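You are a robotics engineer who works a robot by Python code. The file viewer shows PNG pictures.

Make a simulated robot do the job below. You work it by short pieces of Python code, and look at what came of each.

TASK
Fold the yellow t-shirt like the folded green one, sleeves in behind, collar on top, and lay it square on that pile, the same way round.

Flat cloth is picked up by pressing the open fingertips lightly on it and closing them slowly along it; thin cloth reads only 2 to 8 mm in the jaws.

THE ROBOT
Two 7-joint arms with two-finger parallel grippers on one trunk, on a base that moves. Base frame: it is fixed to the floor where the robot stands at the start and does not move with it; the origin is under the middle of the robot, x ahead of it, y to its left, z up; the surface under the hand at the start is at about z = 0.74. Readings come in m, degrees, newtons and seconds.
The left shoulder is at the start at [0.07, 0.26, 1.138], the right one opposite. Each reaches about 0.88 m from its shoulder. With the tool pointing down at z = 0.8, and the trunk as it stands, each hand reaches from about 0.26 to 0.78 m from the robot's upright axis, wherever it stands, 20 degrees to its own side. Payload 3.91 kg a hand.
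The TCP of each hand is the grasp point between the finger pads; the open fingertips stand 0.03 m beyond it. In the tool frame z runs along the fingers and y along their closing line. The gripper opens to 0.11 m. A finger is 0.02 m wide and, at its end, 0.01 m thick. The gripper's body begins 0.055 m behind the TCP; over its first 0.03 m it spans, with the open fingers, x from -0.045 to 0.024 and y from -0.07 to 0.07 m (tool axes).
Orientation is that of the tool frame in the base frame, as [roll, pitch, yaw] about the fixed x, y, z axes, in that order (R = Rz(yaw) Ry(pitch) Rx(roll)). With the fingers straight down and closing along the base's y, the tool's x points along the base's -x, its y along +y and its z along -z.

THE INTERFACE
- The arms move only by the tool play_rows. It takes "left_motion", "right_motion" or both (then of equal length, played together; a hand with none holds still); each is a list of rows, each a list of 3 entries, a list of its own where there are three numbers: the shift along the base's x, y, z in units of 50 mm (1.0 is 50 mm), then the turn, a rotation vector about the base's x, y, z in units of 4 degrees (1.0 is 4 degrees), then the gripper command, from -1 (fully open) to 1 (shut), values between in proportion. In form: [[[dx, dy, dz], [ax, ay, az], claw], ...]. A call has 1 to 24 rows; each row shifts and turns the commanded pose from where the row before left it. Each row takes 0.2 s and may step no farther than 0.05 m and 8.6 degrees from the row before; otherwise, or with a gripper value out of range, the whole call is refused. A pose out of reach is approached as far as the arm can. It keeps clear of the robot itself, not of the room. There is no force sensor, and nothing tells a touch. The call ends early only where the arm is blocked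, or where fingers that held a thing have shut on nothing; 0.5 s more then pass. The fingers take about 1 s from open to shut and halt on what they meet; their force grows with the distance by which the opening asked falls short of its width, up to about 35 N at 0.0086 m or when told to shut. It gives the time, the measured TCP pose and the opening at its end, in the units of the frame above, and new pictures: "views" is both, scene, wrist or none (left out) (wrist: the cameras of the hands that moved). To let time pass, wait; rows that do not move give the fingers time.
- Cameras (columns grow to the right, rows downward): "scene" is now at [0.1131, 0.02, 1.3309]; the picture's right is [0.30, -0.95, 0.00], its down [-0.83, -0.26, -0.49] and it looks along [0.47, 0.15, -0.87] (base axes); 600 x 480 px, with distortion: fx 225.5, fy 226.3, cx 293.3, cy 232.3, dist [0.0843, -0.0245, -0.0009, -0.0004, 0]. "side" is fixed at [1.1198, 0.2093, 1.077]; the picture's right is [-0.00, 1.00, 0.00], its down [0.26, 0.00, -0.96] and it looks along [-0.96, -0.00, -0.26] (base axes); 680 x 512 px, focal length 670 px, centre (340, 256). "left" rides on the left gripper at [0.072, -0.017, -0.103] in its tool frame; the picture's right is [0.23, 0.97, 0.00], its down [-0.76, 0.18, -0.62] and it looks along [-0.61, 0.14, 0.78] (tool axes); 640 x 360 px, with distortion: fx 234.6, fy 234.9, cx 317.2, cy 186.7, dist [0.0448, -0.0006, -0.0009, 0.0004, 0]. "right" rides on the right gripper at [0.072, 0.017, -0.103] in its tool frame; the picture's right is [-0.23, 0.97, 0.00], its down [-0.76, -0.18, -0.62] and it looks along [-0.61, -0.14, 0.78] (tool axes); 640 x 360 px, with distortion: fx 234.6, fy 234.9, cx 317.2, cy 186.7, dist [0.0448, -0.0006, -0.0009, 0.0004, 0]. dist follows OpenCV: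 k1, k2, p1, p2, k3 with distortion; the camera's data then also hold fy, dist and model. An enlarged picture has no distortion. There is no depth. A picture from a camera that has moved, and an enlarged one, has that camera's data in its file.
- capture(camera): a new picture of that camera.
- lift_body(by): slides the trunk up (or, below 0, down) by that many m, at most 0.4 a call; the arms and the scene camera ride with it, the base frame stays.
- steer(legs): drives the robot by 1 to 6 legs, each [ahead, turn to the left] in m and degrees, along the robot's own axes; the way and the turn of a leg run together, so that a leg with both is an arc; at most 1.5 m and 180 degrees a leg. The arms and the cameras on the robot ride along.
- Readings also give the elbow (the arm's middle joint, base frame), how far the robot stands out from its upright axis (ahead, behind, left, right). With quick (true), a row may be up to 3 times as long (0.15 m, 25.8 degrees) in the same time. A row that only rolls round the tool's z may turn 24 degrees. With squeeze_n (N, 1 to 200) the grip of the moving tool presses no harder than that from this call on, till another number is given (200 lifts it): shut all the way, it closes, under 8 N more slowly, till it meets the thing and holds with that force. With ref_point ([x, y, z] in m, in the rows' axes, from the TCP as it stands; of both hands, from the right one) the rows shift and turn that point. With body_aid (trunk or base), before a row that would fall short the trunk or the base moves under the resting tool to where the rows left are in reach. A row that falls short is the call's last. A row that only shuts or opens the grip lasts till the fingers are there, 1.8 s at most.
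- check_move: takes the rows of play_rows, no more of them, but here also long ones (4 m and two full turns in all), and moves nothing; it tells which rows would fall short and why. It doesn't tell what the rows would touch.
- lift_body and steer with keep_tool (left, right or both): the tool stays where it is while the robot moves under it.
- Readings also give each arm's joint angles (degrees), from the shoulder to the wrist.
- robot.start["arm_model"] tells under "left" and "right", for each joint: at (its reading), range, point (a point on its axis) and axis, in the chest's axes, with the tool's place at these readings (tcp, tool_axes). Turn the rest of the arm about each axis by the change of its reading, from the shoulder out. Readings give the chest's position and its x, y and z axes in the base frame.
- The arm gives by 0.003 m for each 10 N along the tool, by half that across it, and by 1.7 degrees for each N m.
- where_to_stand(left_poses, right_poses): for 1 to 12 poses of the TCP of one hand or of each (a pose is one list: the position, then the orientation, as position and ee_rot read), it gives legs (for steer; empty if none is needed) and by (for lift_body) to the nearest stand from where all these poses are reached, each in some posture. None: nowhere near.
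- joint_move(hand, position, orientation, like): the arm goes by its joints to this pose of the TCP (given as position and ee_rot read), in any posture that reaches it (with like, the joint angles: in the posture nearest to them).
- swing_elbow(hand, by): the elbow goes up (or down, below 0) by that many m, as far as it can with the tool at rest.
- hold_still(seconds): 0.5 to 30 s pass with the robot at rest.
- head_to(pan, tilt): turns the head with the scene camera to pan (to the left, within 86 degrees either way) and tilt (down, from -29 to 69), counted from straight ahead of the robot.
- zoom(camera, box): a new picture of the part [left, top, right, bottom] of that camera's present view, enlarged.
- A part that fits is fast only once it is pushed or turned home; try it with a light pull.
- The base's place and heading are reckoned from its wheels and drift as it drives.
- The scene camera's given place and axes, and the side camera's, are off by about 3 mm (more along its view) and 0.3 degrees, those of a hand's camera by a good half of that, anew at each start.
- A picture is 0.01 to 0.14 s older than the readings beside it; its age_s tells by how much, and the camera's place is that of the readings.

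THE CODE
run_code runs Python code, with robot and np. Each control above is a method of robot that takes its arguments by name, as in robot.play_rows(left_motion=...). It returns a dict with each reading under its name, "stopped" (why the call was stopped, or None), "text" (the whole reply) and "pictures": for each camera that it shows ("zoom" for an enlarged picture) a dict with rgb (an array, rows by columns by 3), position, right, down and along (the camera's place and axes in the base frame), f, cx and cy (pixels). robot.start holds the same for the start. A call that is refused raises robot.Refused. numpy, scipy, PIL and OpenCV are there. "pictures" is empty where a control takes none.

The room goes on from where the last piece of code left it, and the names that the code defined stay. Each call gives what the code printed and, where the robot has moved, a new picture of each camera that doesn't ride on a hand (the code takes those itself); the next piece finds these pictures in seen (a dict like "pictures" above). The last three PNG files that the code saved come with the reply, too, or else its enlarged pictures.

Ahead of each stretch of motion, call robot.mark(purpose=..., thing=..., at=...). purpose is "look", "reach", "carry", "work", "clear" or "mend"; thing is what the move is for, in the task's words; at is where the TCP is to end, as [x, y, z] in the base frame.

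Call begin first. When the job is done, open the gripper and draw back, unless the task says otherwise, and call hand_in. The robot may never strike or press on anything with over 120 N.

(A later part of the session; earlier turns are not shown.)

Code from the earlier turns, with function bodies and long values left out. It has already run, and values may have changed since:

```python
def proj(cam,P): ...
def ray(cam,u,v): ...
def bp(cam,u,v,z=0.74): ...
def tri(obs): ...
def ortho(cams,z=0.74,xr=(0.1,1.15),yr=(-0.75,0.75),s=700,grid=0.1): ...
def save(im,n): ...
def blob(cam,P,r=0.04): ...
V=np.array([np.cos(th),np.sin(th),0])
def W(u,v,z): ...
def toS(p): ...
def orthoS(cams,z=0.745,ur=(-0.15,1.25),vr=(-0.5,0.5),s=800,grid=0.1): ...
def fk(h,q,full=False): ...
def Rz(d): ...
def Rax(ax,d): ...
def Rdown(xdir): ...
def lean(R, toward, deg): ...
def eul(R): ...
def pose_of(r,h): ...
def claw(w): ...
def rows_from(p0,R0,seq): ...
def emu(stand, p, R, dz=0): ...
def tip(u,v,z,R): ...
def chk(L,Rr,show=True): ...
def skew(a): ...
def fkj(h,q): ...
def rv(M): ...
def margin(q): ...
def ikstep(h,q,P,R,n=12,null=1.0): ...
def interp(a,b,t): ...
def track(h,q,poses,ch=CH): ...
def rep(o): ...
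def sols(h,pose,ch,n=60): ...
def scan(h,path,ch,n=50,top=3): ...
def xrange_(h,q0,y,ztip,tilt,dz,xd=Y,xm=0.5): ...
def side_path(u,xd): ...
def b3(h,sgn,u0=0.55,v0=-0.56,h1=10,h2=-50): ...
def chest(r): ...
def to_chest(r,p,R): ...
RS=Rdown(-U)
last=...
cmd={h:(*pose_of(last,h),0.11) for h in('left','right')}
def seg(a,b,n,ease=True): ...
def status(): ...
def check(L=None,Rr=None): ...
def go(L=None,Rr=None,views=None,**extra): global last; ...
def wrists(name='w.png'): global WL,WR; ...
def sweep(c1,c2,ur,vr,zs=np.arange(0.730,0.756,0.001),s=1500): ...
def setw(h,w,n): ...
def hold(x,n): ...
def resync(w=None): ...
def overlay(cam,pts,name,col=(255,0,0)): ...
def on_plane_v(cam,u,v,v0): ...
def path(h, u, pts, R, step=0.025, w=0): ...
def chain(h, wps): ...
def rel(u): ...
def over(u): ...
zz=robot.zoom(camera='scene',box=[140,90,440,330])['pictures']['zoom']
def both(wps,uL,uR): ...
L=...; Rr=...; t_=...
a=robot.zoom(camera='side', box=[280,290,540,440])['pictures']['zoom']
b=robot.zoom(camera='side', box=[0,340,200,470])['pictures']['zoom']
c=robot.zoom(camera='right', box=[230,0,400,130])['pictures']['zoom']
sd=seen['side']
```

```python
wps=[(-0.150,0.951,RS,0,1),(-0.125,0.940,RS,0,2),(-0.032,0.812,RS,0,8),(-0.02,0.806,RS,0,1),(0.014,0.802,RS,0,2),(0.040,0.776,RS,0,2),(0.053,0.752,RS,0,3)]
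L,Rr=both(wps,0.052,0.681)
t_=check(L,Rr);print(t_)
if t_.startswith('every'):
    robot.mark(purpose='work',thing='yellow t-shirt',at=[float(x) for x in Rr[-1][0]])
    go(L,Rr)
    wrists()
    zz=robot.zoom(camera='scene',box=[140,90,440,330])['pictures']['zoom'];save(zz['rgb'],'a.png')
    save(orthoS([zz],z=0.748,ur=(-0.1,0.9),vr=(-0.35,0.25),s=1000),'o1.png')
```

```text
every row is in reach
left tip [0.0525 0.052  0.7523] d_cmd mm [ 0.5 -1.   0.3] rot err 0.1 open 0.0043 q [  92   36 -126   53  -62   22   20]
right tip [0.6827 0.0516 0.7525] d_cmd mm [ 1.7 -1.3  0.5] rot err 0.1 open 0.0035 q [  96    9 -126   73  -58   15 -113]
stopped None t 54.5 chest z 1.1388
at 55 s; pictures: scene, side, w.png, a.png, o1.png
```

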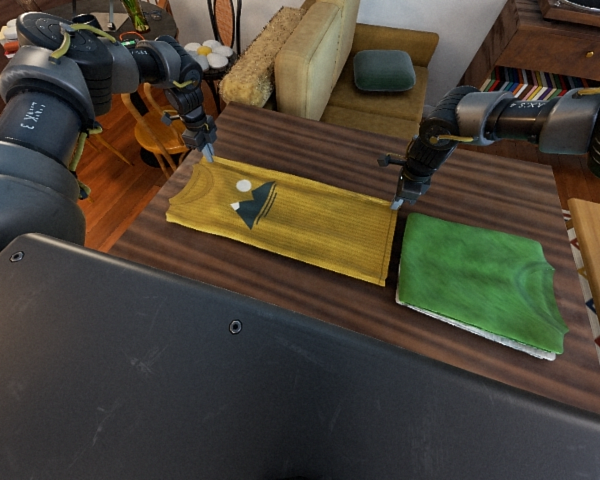

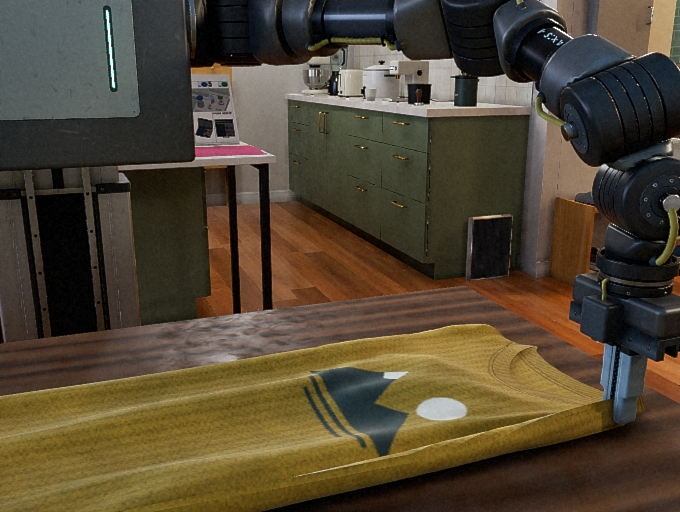

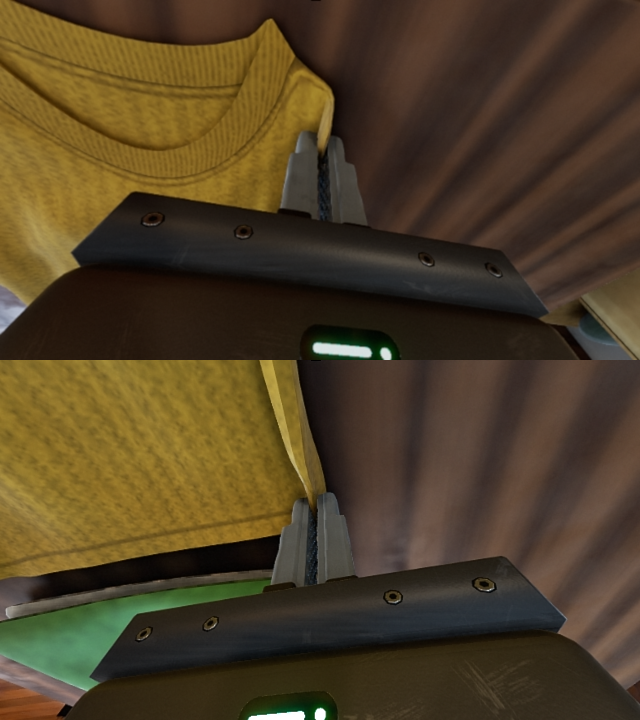

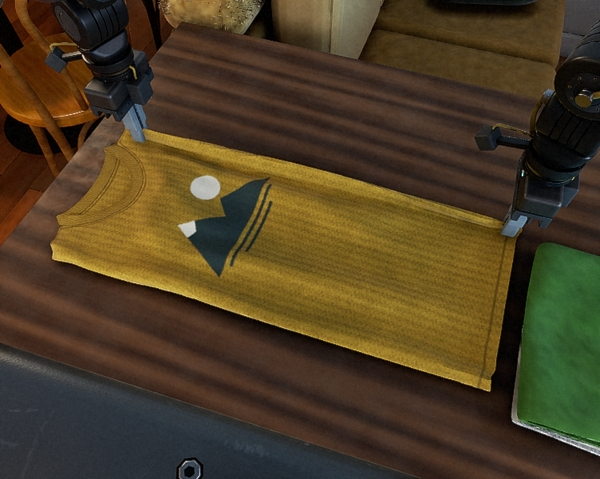

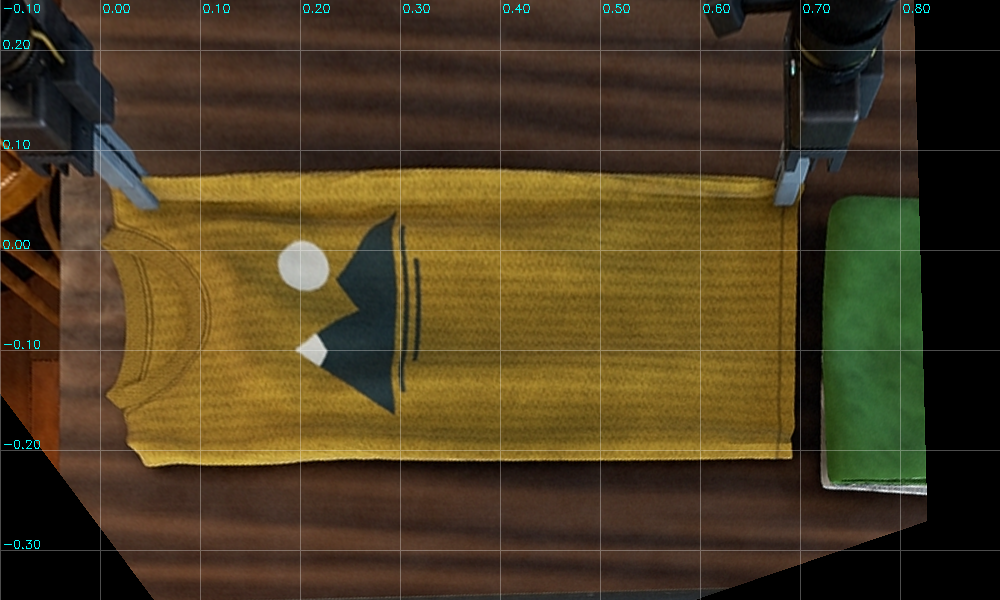

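```python
zg=robot.zoom(camera='scene',box=[380,195,590,375])['pictures']['zoom']
save(orthoS([zg],z=0.768,ur=(0.65,1.2),vr=(-0.3,0.15),s=1500,grid=0.05),'o2.png')
print(toS(np.array(last['chest position'])),last['robot x, y, heading'])
HS=0.095
def pair(cu,cv,z,fa,t,sg,hs=HS):
    f_=Rz(fa)@V;l_=Rz(fa+90)@V;o={}
    for h,s in(('left',1),('right',-1)):
        R=lean(Rdown(sg[h]*l_),f_,t);o[h]=(W(cu,cv,z)+s*hs*l_-0.03*R[:,2],R)
    return o
def segd(p1,p2,q1,q2):
    t=np.linspace(0,1,8)[:,None];A=p1+(p2-p1)*t;B_=q1+(q2-q1)*t
    return np.sqrt(((A[:,None]-B_[None])**2).sum(2)).min()
def clear(qL,qR):
    PL,_,_,a_=fkj('left',qL);PR,_,_,b_=fkj('right',qR)
    A=[a_[1],a_[3],a_[4],a_[5],PL];B_=[b_[1],b_[3],b_[4],b_[5],PR]
    return min(segd(A[i],A[i+1],B_[j],B_[j+1]) for i in range(4) for j in range(4))
def evalp(stand,dz,wps,sg,q0):
    res={}
    for h in('left','right'):
        ps=[emu(stand,*pair(*w,sg)[h],dz) for w in wps]
        q=track(h,q0[h],[ps[0]])[0][0]
        res[h]=track(h,q,ps)
    err=max(x[1] for h in res for x in res[h]);mg=min(x[2] for h in res for x in res[h])
    cl=min(clear(a_[0],b_[0]) for a_,b_ in zip(res['left'],res['right']))
    return err,mg,cl,res
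sg={'left':-1,'right':-1}
qn={'left':np.array([134,8,-126,94,-59,41,-96.]),'right':np.array([132,9,-121,93,-64,40,81.])}
pin=[(0.362,-0.07,1.11,90,0),(0.362,-0.07,0.9,90,0),(0.362,-0.07,0.745,90,0)]
for h1 in(10,20,30,40):
  for dz in(0,0.06):
    e_,m_,c_,r_=evalp((0.552,-0.555,h1),dz,pin,sg,qn);print('pinch',h1,dz,'%.3f %.0f %.2f'%(e_,m_,c_),np.round(r_['left'][-1][0]),np.round(r_['right'][-1][0]))
lay=[(1.105,-0.1,1.12,-90,50),(1.035,-0.1,1.058,-90,48),(0.9,-0.1,0.93,-90,32),(0.745,-0.1,0.782,-90,8)]
for u0,v0 in((0.552,-0.555),(0.65,-0.555),(0.72,-0.555),(0.65,-0.60)):
  for h2 in(-10,-20,-30,-40):
    e_,m_,c_,r_=evalp((u0,v0,h2),0.03,lay,sg,qn);print('lay',u0,v0,h2,'%.3f %.0f %.2f'%(e_,m_,c_),[('%.3f/%.0f'%(x[1],x[2])) for h in r_ for x in r_[h]])
```

```text
[ 0.54499491 -0.55437706  1.1388    ] [0.1538, -0.1992, 22.7]
pinch 10 0 0.027 0 0.12 [  98.   12. -125.  116.  -56.   -7.    0.] [  96.  -23. -147.   52.  -35.   37.   12.]
pinch 10 0.06 0.034 0 0.13 [  89.   11. -126.  109.  -56.  -12.   -5.] [  88.  -23. -147.   45.  -37.   33.    8.]
pinch 20 0 0.000 0 0.10 [  98.    0. -124.  106.  -55.   -1.   -7.] [  92.  -11. -128.   53.  -59.   24.   -1.]
pinch 20 0.06 0.000 9 0.12 [  89.    0. -125.  100.  -56.   -6.  -12.] [  84.  -13. -130.   42.  -58.   23.   -6.]
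pinch 30 0 0.000 9 0.12 [  97.  -10. -122.   95.  -56.    4.  -15.] [  95.    6. -126.   72.  -57.   15.    9.]
pinch 30 0.06 0.000 13 0.14 [  88.  -10. -123.   89.  -57.   -1.  -21.] [  87.    5. -126.   65.  -56.   12.    4.]
pinch 40 0 0.000 3 0.14 [  95.  -20. -119.   83.  -60.    8.  -25.] [  97.   22. -126.   86.  -57.    8.   15.]
pinch 40 0.06 0.000 2 0.15 [  85.  -21. -120.   76.  -61.    2.  -32.] [  89.   21. -125.   80.  -55.    5.   11.]
lay 0.552 -0.555 -10 0.239 0 0.11 ['0.239/0', '0.198/0', '0.120/0', '0.000/1', '0.041/0', '0.009/0', '0.048/0', '0.057/0']
lay 0.552 -0.555 -20 0.093 0 0.14 ['0.093/0', '0.057/0', '0.000/6', '0.000/9', '0.000/1', '0.000/3', '0.020/0', '0.029/0']
lay 0.552 -0.555 -30 0.000 0 0.14 ['0.000/2', '0.000/12', '0.000/18', '0.000/11', '0.000/5', '0.000/6', '0.000/2', '0.000/0']
lay 0.552 -0.555 -40 0.000 1 0.17 ['0.000/22', '0.000/21', '0.000/18', '0.000/13', '0.000/7', '0.000/7', '0.000/2', '0.000/1']
lay 0.65 -0.555 -10 0.085 0 0.10 ['0.085/0', '0.016/0', '0.000/10', '0.000/4', '0.000/3', '0.023/0', '0.073/0', '0.080/0']
lay 0.65 -0.555 -20 0.048 0 0.14 ['0.000/9', '0.000/15', '0.000/14', '0.000/6', '0.000/6', '0.000/1', '0.041/0', '0.048/0']
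lay 0.65 -0.555 -30 0.015 0 0.18 ['0.000/22', '0.000/20', '0.000/14', '0.000/8', '0.000/7', '0.000/5', '0.009/0', '0.015/0']
lay 0.65 -0.555 -40 0.044 0 0.19 ['0.000/22', '0.000/20', '0.000/15', '0.000/9', '0.000/4', '0.003/0', '0.032/0', '0.044/0']
lay 0.72 -0.555 -10 0.084 0 0.11 ['0.000/7', '0.000/13', '0.000/11', '0.000/1', '0.000/1', '0.035/0', '0.078/0', '0.084/0']
lay 0.72 -0.555 -20 0.051 0 0.14 ['0.000/20', '0.000/17', '0.000/10', '0.000/2', '0.000/8', '0.006/0', '0.046/0', '0.051/0']
lay 0.72 -0.555 -30 0.049 0 0.19 ['0.000/21', '0.000/17', '0.000/10', '0.000/2', '0.000/5', '0.001/0', '0.039/0', '0.049/0']
lay 0.72 -0.555 -40 0.090 0 0.19 ['0.000/21', '0.000/18', '0.000/11', '0.000/3', '0.004/0', '0.038/0', '0.074/0', '0.090/0']
lay 0.65 -0.6 -10 0.110 0 0.11 ['0.110/0', '0.062/0', '0.000/6', '0.000/1', '0.000/1', '0.000/1', '0.043/0', '0.049/0']
lay 0.65 -0.6 -20 0.017 0 0.14 ['0.000/4', '0.000/13', '0.000/12', '0.000/2', '0.000/4', '0.000/6', '0.011/0', '0.017/0']
lay 0.65 -0.6 -30 0.011 0 0.17 ['0.000/19', '0.000/17', '0.000/11', '0.000/3', '0.000/5', '0.000/3', '0.003/0', '0.011/0']
lay 0.65 -0.6 -40 0.058 0 0.18 ['0.000/19', '0.000/16', '0.000/10', '0.000/2', '0.000/0', '0.022/0', '0.047/0', '0.058/0']
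at 55 s; pictures: o2.png
```

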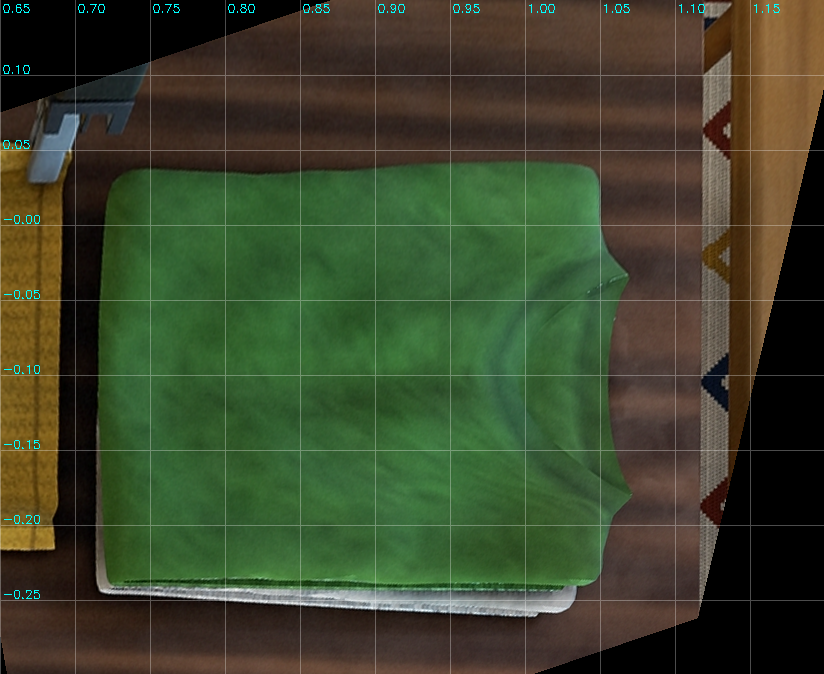

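```python
B0=(0.545,-0.555)
def relc(ahead,left,hd):
    p=W(B0[0],B0[1],0)+ahead*(Rz(hd)@V)+left*(Rz(hd+90)@V);s_=toS(p);return s_[0],s_[1]
def fullseq(h1,h2,dz,tend=8,tstart=50):
    S=[]
    for w in [(0.362,-0.07,0.80,90,0),(0.362,-0.07,0.745,90,0),(0.362,-0.07,1.125,90,0)]: S.append((h1,w))
    S.append((h1,(*relc(0.54,-0.03,h1),1.125,h1+10,10)))
    S.append((h1,(*relc(0.58,-0.06,h1),1.125,h1-90-h2,25)))
    S.append((h2,(*relc(0.58,-0.06,h2),1.125,-90,25)))
    for w in [(1.105,-0.1,1.12,-90,tstart),(1.035,-0.1,1.058,-90,tstart-2),(0.9,-0.1,0.93,-90,(tstart+tend)/2+3),(0.745,-0.1,0.782,-90,tend),(0.715,-0.1,0.785,-90,tend-4),(0.70,-0.1,0.88,-90,0)]: S.append((h2,w))
    res={}
    for h in('left','right'):
        ps=[emu((*B0,hd),*pair(*w,sg)[h],dz) for hd,w in S]
        q=track(h,qn[h],[ps[0]])[0][0];res[h]=track(h,q,ps)
    return res
for dz in(0,0.05):
  for h2,tend in((-33,5),(-38,5),(-38,15),(-43,5)):
    r_=fullseq(30,h2,dz,tend)
    print(dz,h2,tend,'clear %.2f'%min(clear(a_[0],b_[0]) for a_,b_ in zip(r_['left'],r_['right'])))
    for h in r_:print('    ',h,' '.join('%2.0f/%2.0f'%(x[1]*1000,x[2]) for x in r_[h]))
r_=fullseq(30,-38,0,5);rep(r_['left']);rep(r_['right'])
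```

```text
0 -33 5 clear 0.12
     left  0/14  0/13  0/14  0/18  0/19  0/19  0/ 5  0/16  0/19  0/14  0/13  0/14
     right  0/19  0/20  0/10  0/14  0/12  0/14  0/ 6  0/ 6  0/ 8  0/ 3  0/ 4  0/ 0
0 -38 5 clear 0.12
     left  0/14  0/13  0/14  0/18  0/20  0/21  0/17  0/22  0/20  0/15  0/15  0/16
     right  0/19  0/20  0/10  0/14  0/13  0/14  0/ 7  0/ 7  0/ 6  0/ 6  0/ 6  0/ 5
0 -38 15 clear 0.12
     left  0/14  0/13  0/14  0/18  0/20  0/21  0/17  0/22  0/19  0/13  0/13  0/16
     right  0/19  0/20  0/10  0/14  0/13  0/14  0/ 7  0/ 7  0/ 3  0/ 0  0/ 0  0/ 3
0 -43 5 clear 0.12
     left  0/14  0/13  0/14  0/18  0/22  0/23  0/23  0/22  0/20  0/16  0/17  0/18
     right  0/19  0/20  0/10  0/14  0/14  0/15  0/ 8  0/ 6  0/ 2  0/ 1  0/ 1  0/ 2
0.05 -33 5 clear 0.14
     left  0/13  0/13  0/14  0/19  0/21  0/21  0/ 8  0/17  0/17  0/12  0/11  0/13
     right  0/20  0/21  0/15  0/16  0/13  0/15  0/ 6  0/ 6  0/ 6  0/ 4  0/ 8  0/ 2
0.05 -38 5 clear 0.14
     left  0/13  0/13  0/14  0/19  0/22  0/23  0/19  0/20  0/18  0/13  0/13  0/14
     right  0/20  0/21  0/15  0/16  0/14  0/15  0/ 7  0/ 7  0/ 6  0/ 6  0/ 6  0/ 6
0.05 -38 15 clear 0.14
     left  0/13  0/13  0/14  0/19  0/22  0/23  0/19  0/20  0/16  0/10  0/10  0/14
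     right  0/20  0/21  0/15  0/16  0/14  0/15  0/ 7  0/ 7  0/ 2  0/ 0  1/ 0  0/ 3
0.05 -43 5 clear 0.14
     left  0/13  0/13  0/14  0/19  0/23  0/24  0/21  0/21  0/18  0/14  0/14  0/16
     right  0/20  0/21  0/15  0/16  0/15  0/16  0/ 8  0/ 5  0/ 1  0/ 1  0/ 1  0/ 1
    [ 103   -9 -117   99  -60    8  -13] err 0.000 margin 14 elbow [0.43 0.17 1.21]
    [  96  -10 -119   95  -59    3  -16] err 0.000 margin 13 elbow [0.44 0.17 1.16]
    [ 144   -5 -110   91  -62   53  -20] err 0.000 margin 14 elbow [0.3  0.19 1.43]
    [ 146    1 -126   93  -56   45  -81] err 0.000 margin 18 elbow [0.3  0.24 1.44]
    [ 132    2 -127   69  -41   42 -147] err 0.000 margin 20 elbow [0.36 0.25 1.38]
    [ 132    2 -126   69  -42   42 -147] err 0.000 margin 21 elbow [0.36 0.25 1.38]
    [ 115   -6 -122   43  -24   31 -149] err 0.000 margin 17 elbow [0.42 0.19 1.28]
    [ 115    8 -120   70  -24   16 -150] err 0.000 margin 22 elbow [0.42 0.28 1.29]
    [ 114   17 -125   90  -33   10 -152] err 0.000 margin 20 elbow [0.42 0.35 1.27]
    [ 104   20 -129   96  -50    8 -157] err 0.000 margin 15 elbow [0.43 0.37 1.21]
    [ 104   21 -129   98  -54    8 -157] err 0.000 margin 15 elbow [0.42 0.38 1.21]
    [ 116   24 -126  104  -60   17 -156] err 0.000 margin 16 elbow [0.4  0.39 1.27]
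    [ 103    8 -128   79  -56   19   12] err 0.000 margin 19 elbow [ 0.44 -0.29  1.2 ]
    [  95    7 -126   74  -57   14    9] err 0.000 margin 20 elbow [ 0.45 -0.28  1.15]
    [ 136   -1 -137   65  -70   61   -3] err 0.000 margin 10 elbow [ 0.35 -0.23  1.4 ]
    [ 140   11 -121   90  -67   40   66] err 0.000 margin 14 elbow [ 0.32 -0.31  1.41]
    [ 149   -3 -125   99  -71   38  138] err 0.000 margin 13 elbow [ 0.28 -0.22  1.45]
    [ 149   -3 -126  100  -70   39  138] err 0.000 margin 14 elbow [ 0.28 -0.21  1.45]
    [ 139   -7 -140   90  -77   15  127] err 0.000 margin 7 elbow [ 0.33 -0.19  1.4 ]
    [ 136  -13 -135   98  -77   15  142] err 0.000 margin 7 elbow [ 0.34 -0.16  1.39]
    [ 125  -17 -124  101  -72   17  159] err 0.000 margin 6 elbow [ 0.37 -0.13  1.33]
    [  99  -17 -114   95  -68    5  163] err 0.000 margin 6 elbow [ 0.42 -0.13  1.18]
    [  97  -17 -111   95  -68    4  163] err 0.000 margin 6 elbow [ 0.42 -0.12  1.17]
    [ 108  -16 -102   99  -71   15  167] err 0.000 margin 5 elbow [ 0.41 -0.13  1.24]
at 55 s; pictures: none, as the robot has not moved
```

```python
wps=[(0.069,0.753,RS,0.03,4),(0.079,0.775,RS,0.04,2),(0.072,0.81,RS,0.05,2)]
L,Rr=both(wps,0.053,0.680)
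t1=check(L,Rr);print(t1)
RP=Rdown(V)
turn=51.4-22.7
Bax=np.array([0.1538,-0.1992,0])
pR=Bax+Rz(-turn)@(tip(0.362,0.025,0.83,RP)-Bax);RR=Rz(-turn)@RP
n=16
L2=seg(L[-1],(tip(0.362,-0.165,0.83,RP),RP,0.07),n,ease=False);R2=seg(Rr[-1],(pR,RR,0.07),n,ease=False)
for i in range(n):
    t=(i+1)/n;L2[i][0][2]+=0.02*np.sin(np.pi*t);R2[i][0][2]+=0.02*np.sin(np.pi*t)
t2=check(L+L2,Rr+R2);print(t2)
if t2.startswith('every'):
    robot.mark(purpose='clear',thing='yellow t-shirt',at=[float(x) for x in Rr[-1][0]])
    go(L,Rr)
    robot.mark(purpose='reach',thing='yellow t-shirt',at=[float(x) for x in tip(0.362,-0.165,0.745,RP)])
    go(L2,R2)
    zz=robot.zoom(camera='scene',box=[140,90,440,330])['pictures']['zoom'];save(zz['rgb'],'a.png')
    save(orthoS([zz],z=0.748,ur=(-0.1,0.9),vr=(-0.35,0.25),s=1000),'o1.png')
```

```text
every row is in reach
every row is in reach
left tip [0.0537 0.0711 0.8094] d_cmd mm [ 0.6 -0.8 -0.6] rot err 0.3 open 0.0495 q [  97   33 -128   47  -68   27   16]
right tip [0.681  0.0708 0.81  ] d_cmd mm [ 1.  -1.2 -0. ] rot err 0.0 open 0.0505 q [ 101    8 -125   70  -61   21 -115]
stopped None t 57.5 chest z 1.1388
left tip [ 0.3638 -0.166   0.8301] d_cmd mm [ 1.7 -1.   0.1] rot err 0.2 open 0.0695 q [ 104   24 -113  131  -69   -2   13]
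right tip [0.6646 0.0407 0.8301] d_cmd mm [ 1.6 -2.3  0.1] rot err 0.2 open 0.0705 q [ 100   11 -114   78  -70   14    7]
stopped None t 61.4 chest z 1.1392
at 61 s; pictures: scene, side, a.png, o1.png
```

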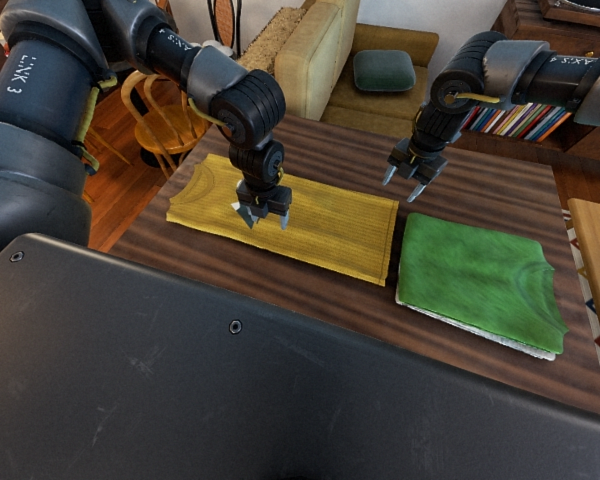

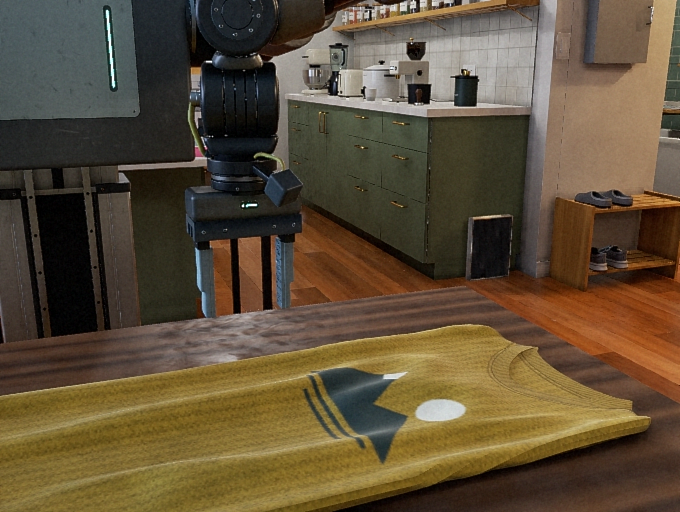

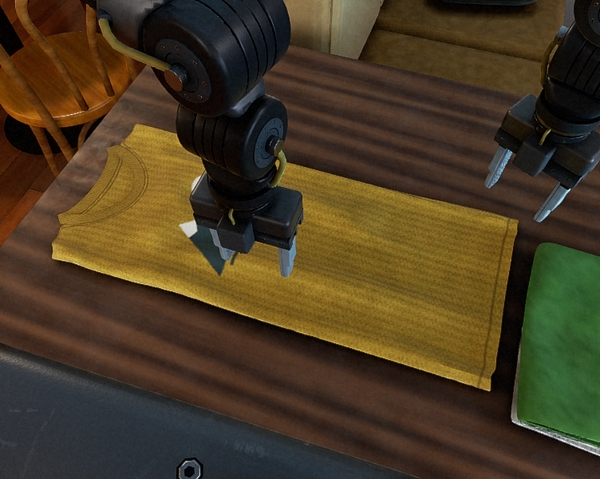

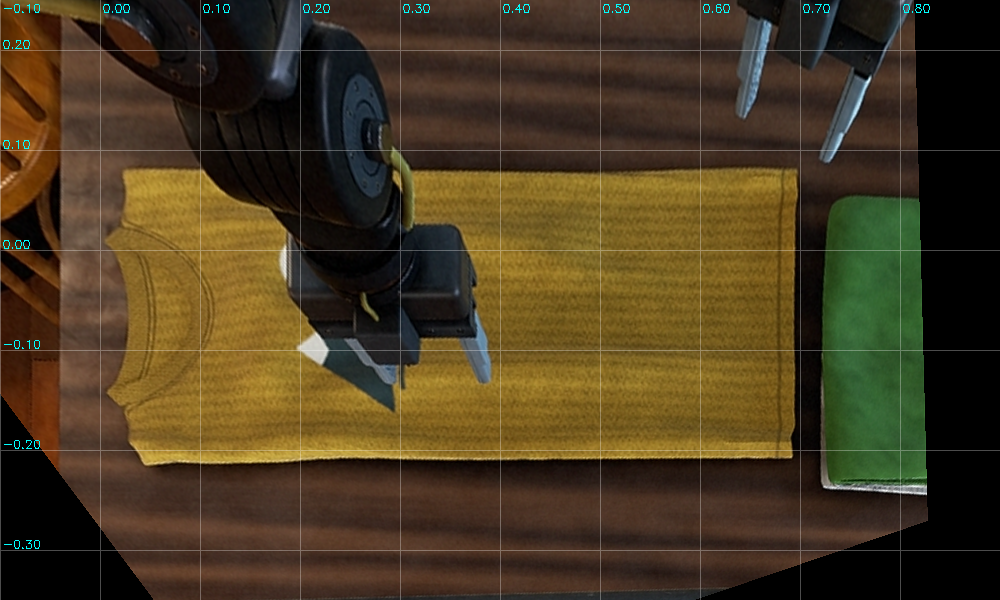

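```python
robot.mark(purpose='reach',thing='yellow t-shirt',at=[float(x) for x in tip(0.362,0.03,0.83,RP)])
last=robot.steer(legs=[[0,float(turn)]],keep_tool='left')
print(last['text']);resync();status()
wrists()
S2=last['pictures']['scene']
save(orthoS([S2],z=0.748,ur=(-0.1,1.15),vr=(-0.35,0.25),s=900),'o1.png')
save(np.vstack([orthoS([WL],z=0.75,ur=(0,0.8),vr=(-0.3,0.15),s=900),orthoS([WR],z=0.75,ur=(0,0.8),vr=(-0.3,0.15),s=900)]),'o2.png')
```

```text
time_s: 66.4
left_position: [0.447, 0.1162, 0.8594]
left_ee_rot: [179.7, 0.0, 21.8]
left_opening: 0.0695
left_joint angles: [102.4, -6.9, -109.2, 99.9, -67.4, 8.7, -13.4]
left_elbow: [0.277, 0.26, 1.209]
right_position: [0.6245, 0.1858, 0.8598]
right_ee_rot: [179.9, 0.0, 21.8]
right_opening: 0.0705
right_joint angles: [100.0, 11.2, -114.0, 77.4, -70.6, 14.4, 6.4]
right_elbow: [0.668, -0.039, 1.192]
trunk travel left (down, up): [-0.649, 0.291]
robot x, y, heading: [0.1524, -0.1937, 51.7]
stands out: [0.67, 0.28, 0.32, 0.38]
chest position: [0.1527, -0.1965, 1.1391]
chest axes: [[0.6204, 0.7843, -0.0002], [-0.7843, 0.6204, -0.0002], [0.0, 0.0003, 1.0]]
head pan, tilt: [17.5, 60.7]
left tip [ 0.3612 -0.1662  0.8294] d_cmd mm [0. 0. 0.] rot err 0.0 open 0.0695 q [ 102   -7 -109  100  -67    9  -13]
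right tip [0.3611 0.0245 0.8298] d_cmd mm [0. 0. 0.] rot err 0.0 open 0.0705 q [ 100   11 -114   77  -71   14    6]
stopped None t 66.4 chest z 1.1391
at 66 s; pictures: scene, side, w.png, o1.png, o2.png
```

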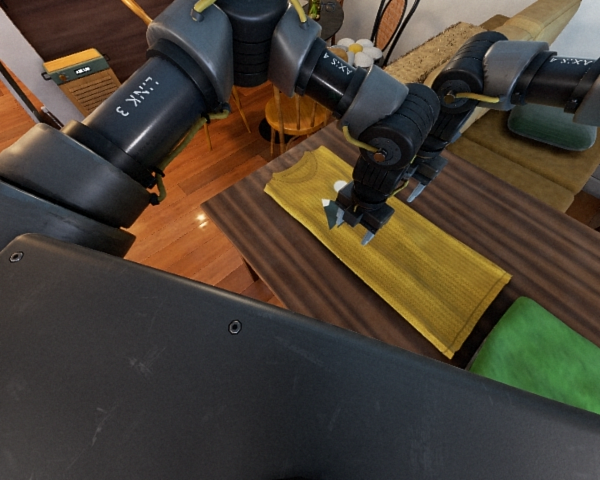

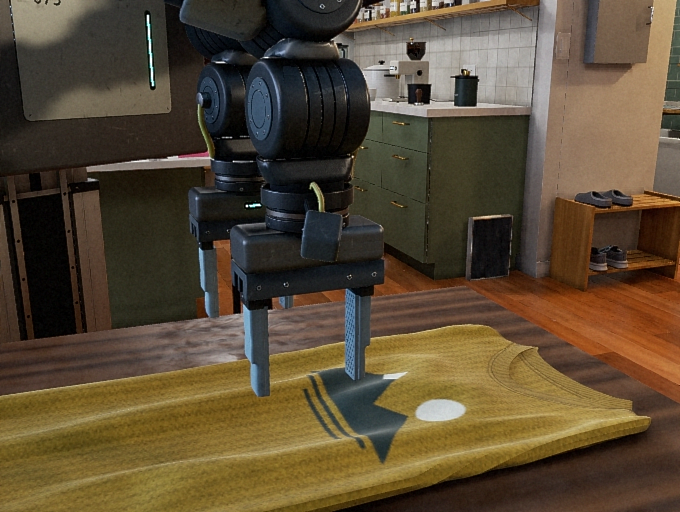

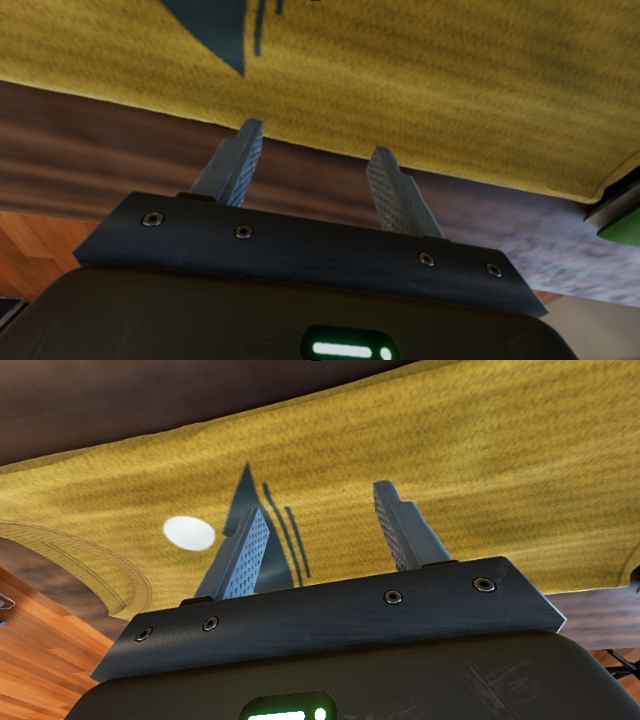

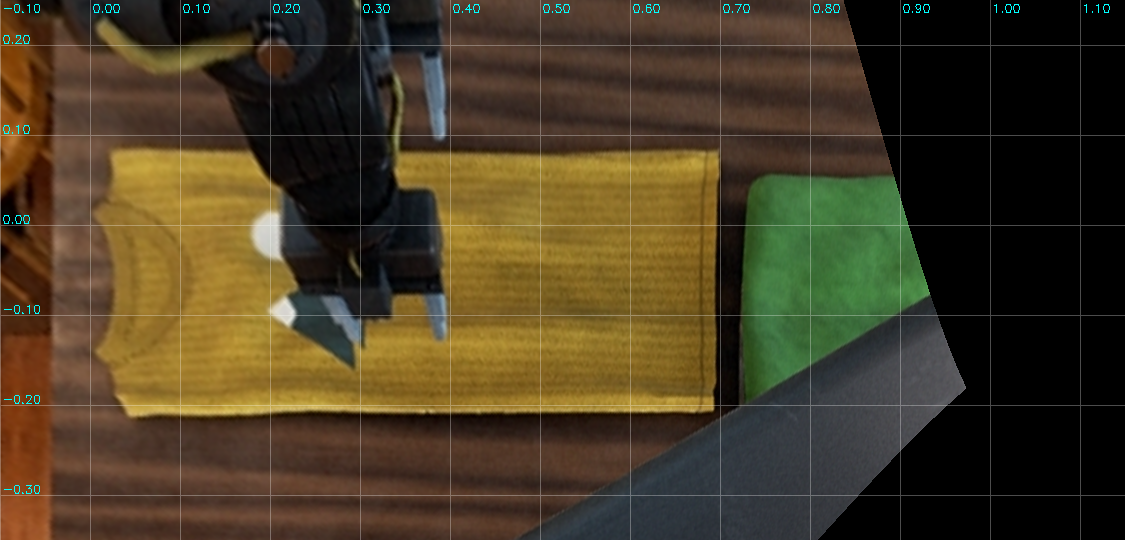

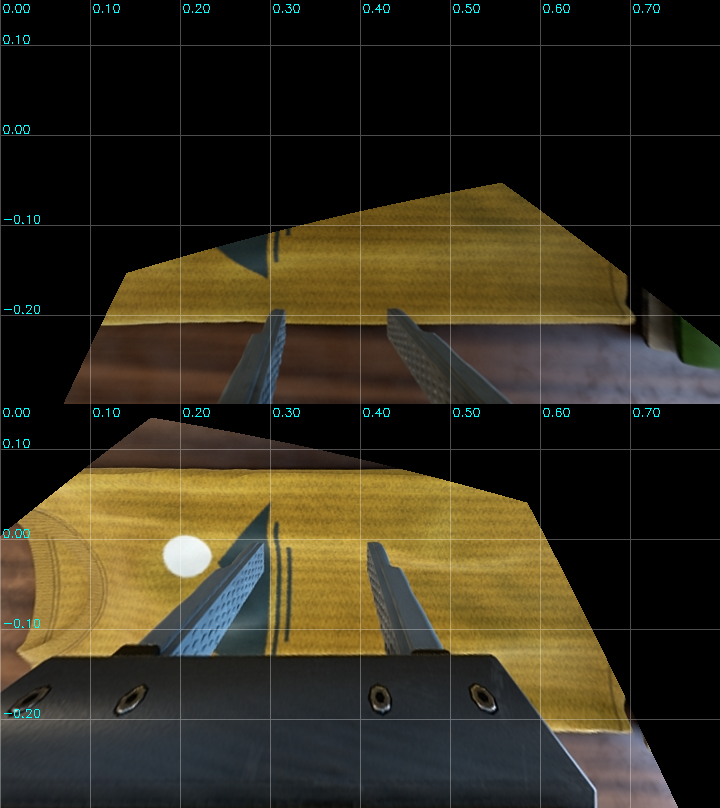

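```python
HS=0.10;cv0=-0.0655
robot.mark(purpose='reach',thing='yellow t-shirt',at=[float(x) for x in tip(0.362,cv0+HS,0.741,RP)])
L=chain('left',[(0.362,cv0-HS,0.775,RP,0.07,3),(0.362,cv0-HS,0.752,RP,0.07,2),(0.362,cv0-HS,0.741,RP,0.07,2)])
Rr=chain('right',[(0.362,cv0+HS,0.775,RP,0.07,3),(0.362,cv0+HS,0.752,RP,0.07,2),(0.362,cv0+HS,0.741,RP,0.07,2)])
print(check(L,Rr))
go(L,Rr)
dzs=[pose_of(last,h)[0][2]-cmd[h][0][2] for h in('left','right')]
if min(dzs)>0.0018 and not last['stopped']:
    robot.mark(purpose='work',thing='yellow t-shirt',at=[float(x) for x in cmd['right'][0]])
    L=setw('left',0.012,8);Rr=setw('right',0.012,8)
    L+=[(L[-1][0],L[-1][1],0)];Rr+=[(Rr[-1][0],Rr[-1][1],0)]
    go(L,Rr)
wrists()
```

```text
every row is in reach
left tip [ 0.3623 -0.1656  0.7444] d_cmd mm [ 0.3 -0.2  3.4] rot err 0.3 open 0.0695 q [  93   -9 -116   94  -64    1  -18]
right tip [0.3623 0.0344 0.7438] d_cmd mm [ 0.2 -0.1  2.8] rot err 0.2 open 0.0705 q [  91    9 -117   69  -65   10    2]
stopped None t 68.3 chest z 1.1394
left tip [ 0.3632 -0.1656  0.7444] d_cmd mm [ 1.1 -0.   3.4] rot err 0.2 open 0.0067 q [  93   -9 -116   93  -64    2  -18]
right tip [0.3616 0.0342 0.7443] d_cmd mm [-0.3 -0.3  3.3] rot err 0.4 open 0.008 q [  91   10 -117   69  -65   10    2]
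stopped None t 77.1 chest z 1.1392
at 77 s; pictures: scene, side, w.png
```

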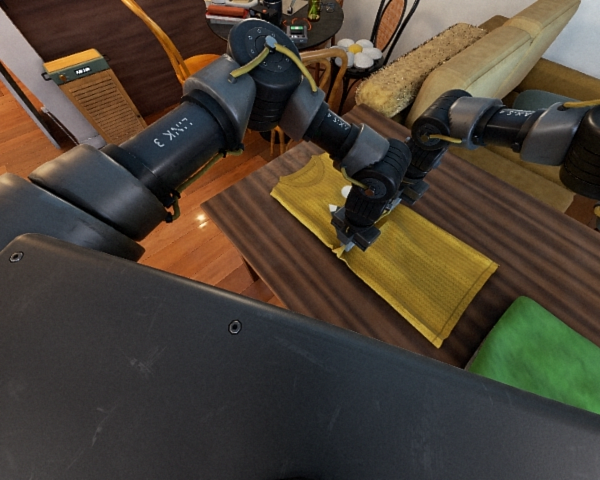

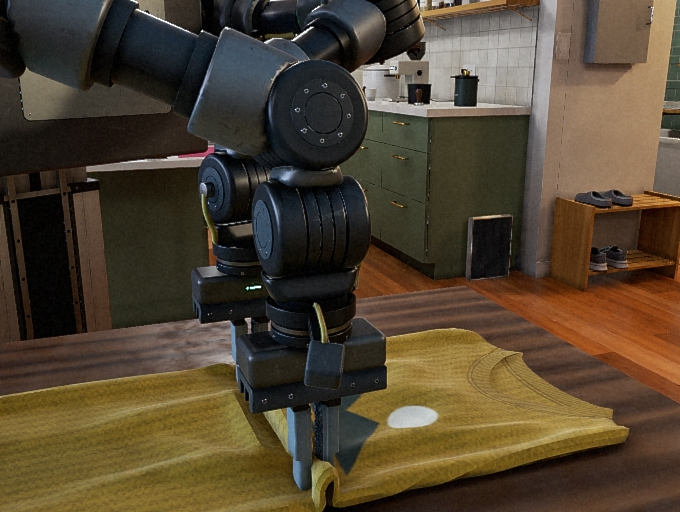

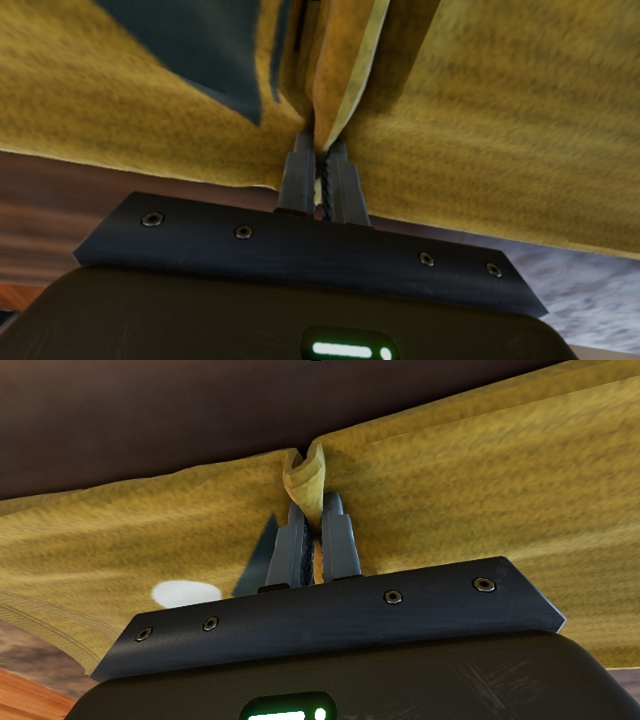

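```python
def pseq(wps,w=0):
    # wps: (cu,cv,z,fa,tilt,n); interpolates the pair as one rigid bar
    global pc
    L=[];Rr=[];cur=np.array(pc,float)
    for *b,n in wps:
        b=np.array(b,float)
        for i in range(1,n+1):
            x=cur+(b-cur)*i/n;o=pair(*x,sg,hs=HS);L.append((*o['left'],w));Rr.append((*o['right'],w))
        cur=b
    return L,Rr,cur
HS=0.1015
pc=(0.362,cv0,0.741,90,0)
L,Rr,pn=pseq([(0.362,cv0,0.765,90,0,2),(0.362,cv0,1.10,90,0,13),(0.362,cv0,1.125,90,0,2)])
t_=check(L,Rr);print(t_)
if t_.startswith('every'):
    robot.mark(purpose='work',thing='yellow t-shirt',at=[float(x) for x in Rr[-1][0]])
    go(L,Rr);pc=pn
    wrists()
```

```text
every row is in reach
left tip [ 0.3623 -0.1666  1.1255] d_cmd mm [0.2 0.6 0.5] rot err 0.3 open 0.0067 q [ 141   -5 -105   90  -69   51  -23]
right tip [0.3623 0.0364 1.1248] d_cmd mm [ 0.4  0.5 -0.2] rot err 0.2 open 0.008 q [ 135   -1 -138   63  -71   61   -6]
stopped None t 81.2 chest z 1.1384
at 81 s; pictures: scene, side, w.png
```

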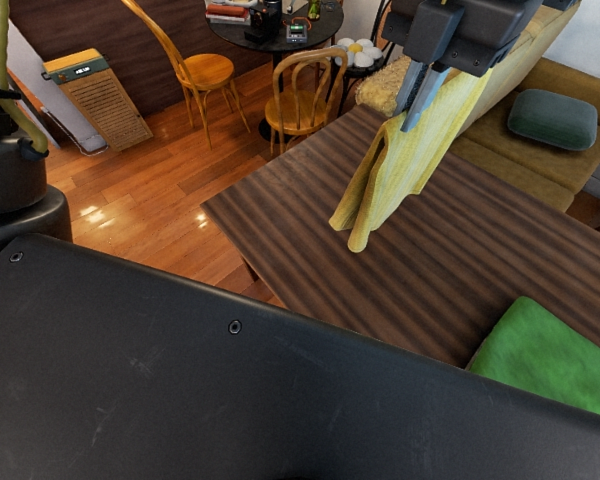

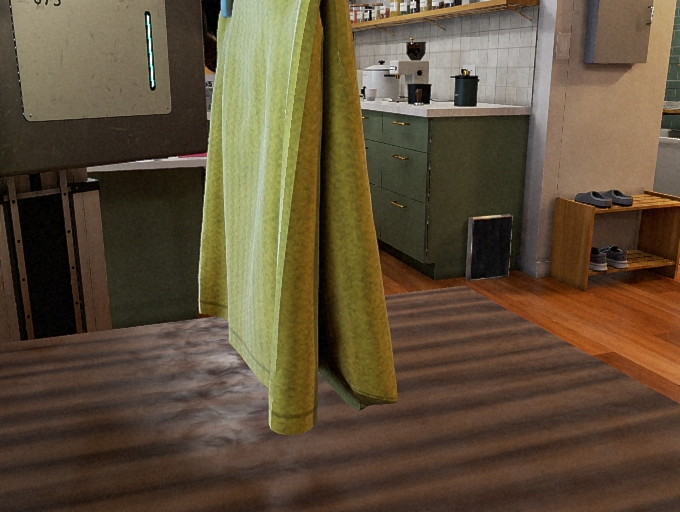

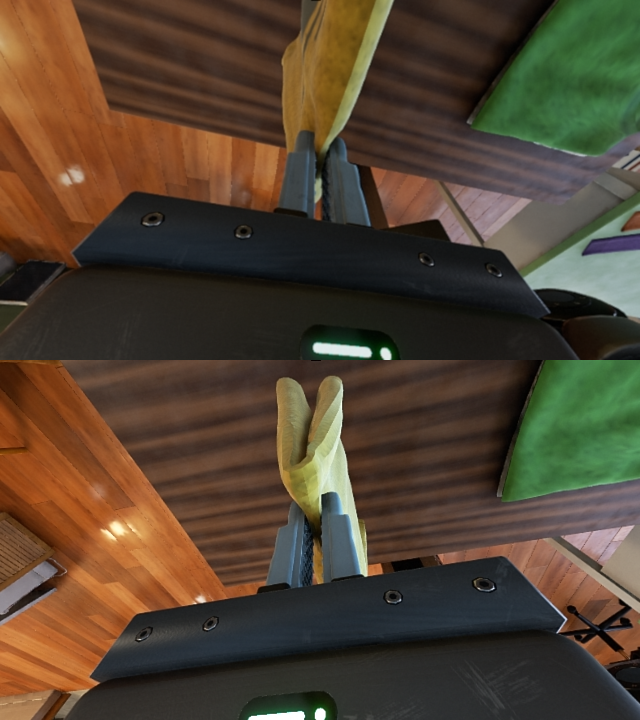

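```python
sd=seen['side']
print('hem',np.round(on_plane_v(sd,293,434,0.07),3),'shoulder',np.round(on_plane_v(sd,395,402,0.07),3),'collar',np.round(on_plane_v(sd,360,410,0.01),3),'hem near',np.round(on_plane_v(sd,203,315,-0.21),3))
h1=51.7-21.4;h2=-38
fa2=h1-90-h2
L,Rr,pn=pseq([(*relc(0.525,-0.065,h1),1.125,84,1,2),(*relc(0.54,-0.03,h1),1.125,h1+10,10,9),(*relc(0.575,-0.055,h1),1.125,fa2+6,24,11),(*relc(0.58,-0.06,h1),1.125,fa2,25,2)])
t_=check(L,Rr);print(t_)
if t_.startswith('every'):
    robot.mark(purpose='carry',thing='yellow t-shirt',at=[float(x) for x in Rr[-1][0]])
    go(L,Rr);pc=pn
    wrists()
```

```text
hem [0.391 0.07  0.819] shoulder [0.308 0.07  0.83 ] collar [0.312 0.01  0.793] hem near [ 0.407 -0.21   0.818]
every row is in reach
left tip [0.2103 0.0135 1.1253] d_cmd mm [ 0.5 -0.1  0.3] rot err 0.2 open 0.0065 q [ 134    1 -132   70  -34   44 -143]
right tip [ 0.3991 -0.062   1.1249] d_cmd mm [ 0.6 -0.5 -0.1] rot err 0.2 open 0.0075 q [ 148   -2 -123  101  -73   38  138]
stopped None t 88.3 chest z 1.1387
at 88 s; pictures: scene, side, w.png
```

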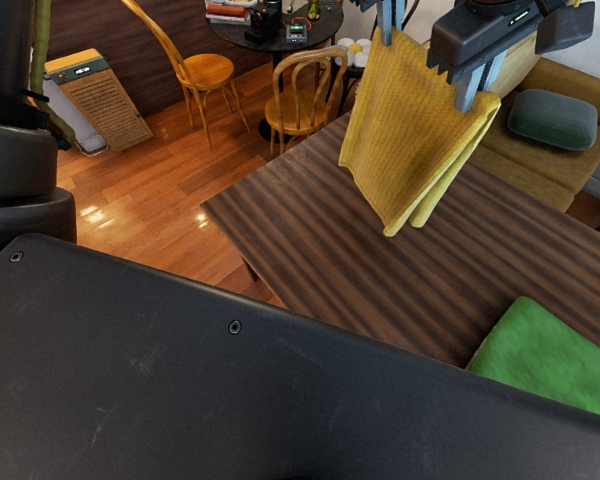

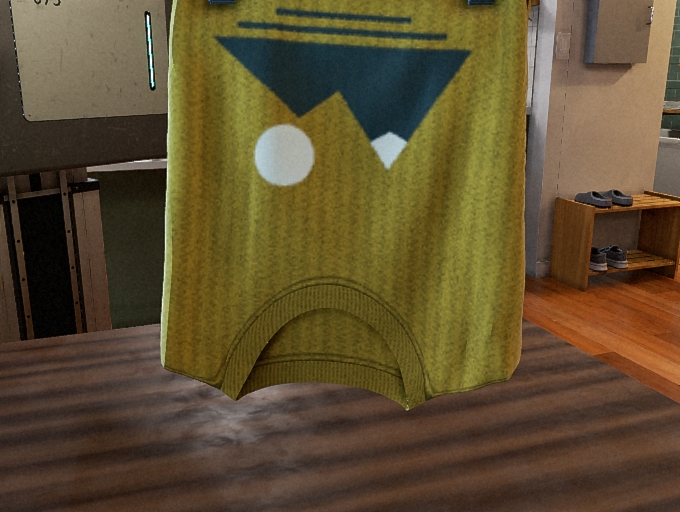

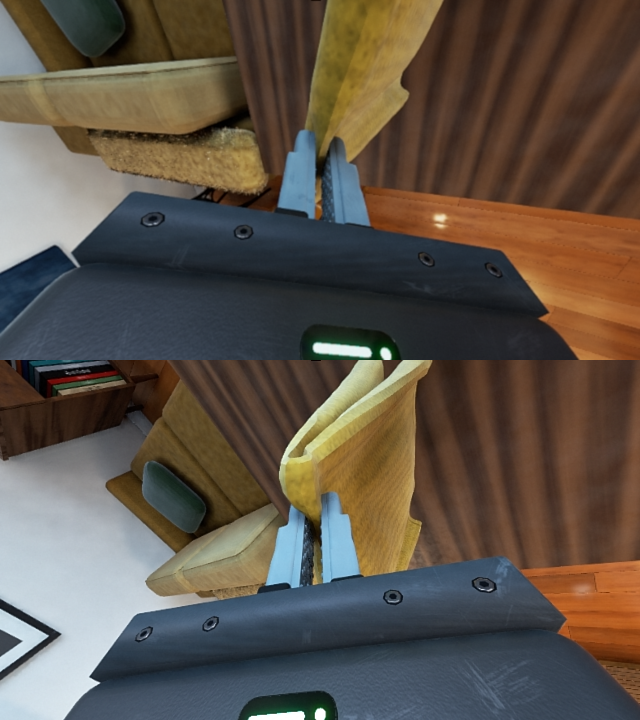

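```python
robot.mark(purpose='carry',thing='yellow t-shirt',at=[float(x) for x in W(*relc(0.58,-0.06,h2),1.15)])
last=robot.steer(legs=[[0,float(h2-h1)]])
print(last['text']);resync(0);status()
wrists()
S3=robot.capture(camera='scene')['pictures']['scene']
save(orthoS([S3],z=0.768,ur=(0.55,1.25),vr=(-0.45,0.2),s=1100,grid=0.05),'o1.png')
save(np.vstack([orthoS([WL],z=0.768,ur=(0.55,1.25),vr=(-0.35,0.15),s=900,grid=0.05),orthoS([WR],z=0.768,ur=(0.55,1.25),vr=(-0.35,0.15),s=900,grid=0.05)]),'o2.png')
```

```text
time_s: 92.3
left_position: [0.784, -0.3581, 1.1524]
left_ee_rot: [-155.0, 0.0, -157.6]
left_opening: 0.0065
left_joint angles: [133.6, 1.1, -131.8, 69.8, -34.1, 43.7, -143.2]
left_elbow: [0.564, -0.057, 1.385]
right_position: [0.5967, -0.436, 1.152]
right_ee_rot: [-154.9, 0.0, -157.6]
right_opening: 0.0075
right_joint angles: [148.2, -1.8, -123.0, 101.0, -72.7, 37.6, 138.3]
right_elbow: [0.366, -0.4861, 1.451]
trunk travel left (down, up): [-0.649, 0.291]
robot x, y, heading: [0.1515, -0.1959, -15.5]
stands out: [0.69, 0.28, 0.33, 0.33]
chest position: [0.1529, -0.1973, 1.1387]
chest axes: [[0.9638, -0.2668, -0.0003], [0.2668, 0.9638, 0.0004], [0.0002, -0.0005, 1.0]]
head pan, tilt: [17.5, 60.7]
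left tip [ 0.9383 -0.0253  1.1252] d_cmd mm [0. 0. 0.] rot err 0.0 open 0.0065 q [ 134    1 -132   70  -34   44 -143]
right tip [ 0.9425 -0.2281  1.1248] d_cmd mm [0. 0. 0.] rot err 0.0 open 0.0075 q [ 148   -2 -123  101  -73   38  138]
stopped None t 92.3 chest z 1.1387
at 93 s; pictures: scene, side, w.png, o1.png, o2.png
```

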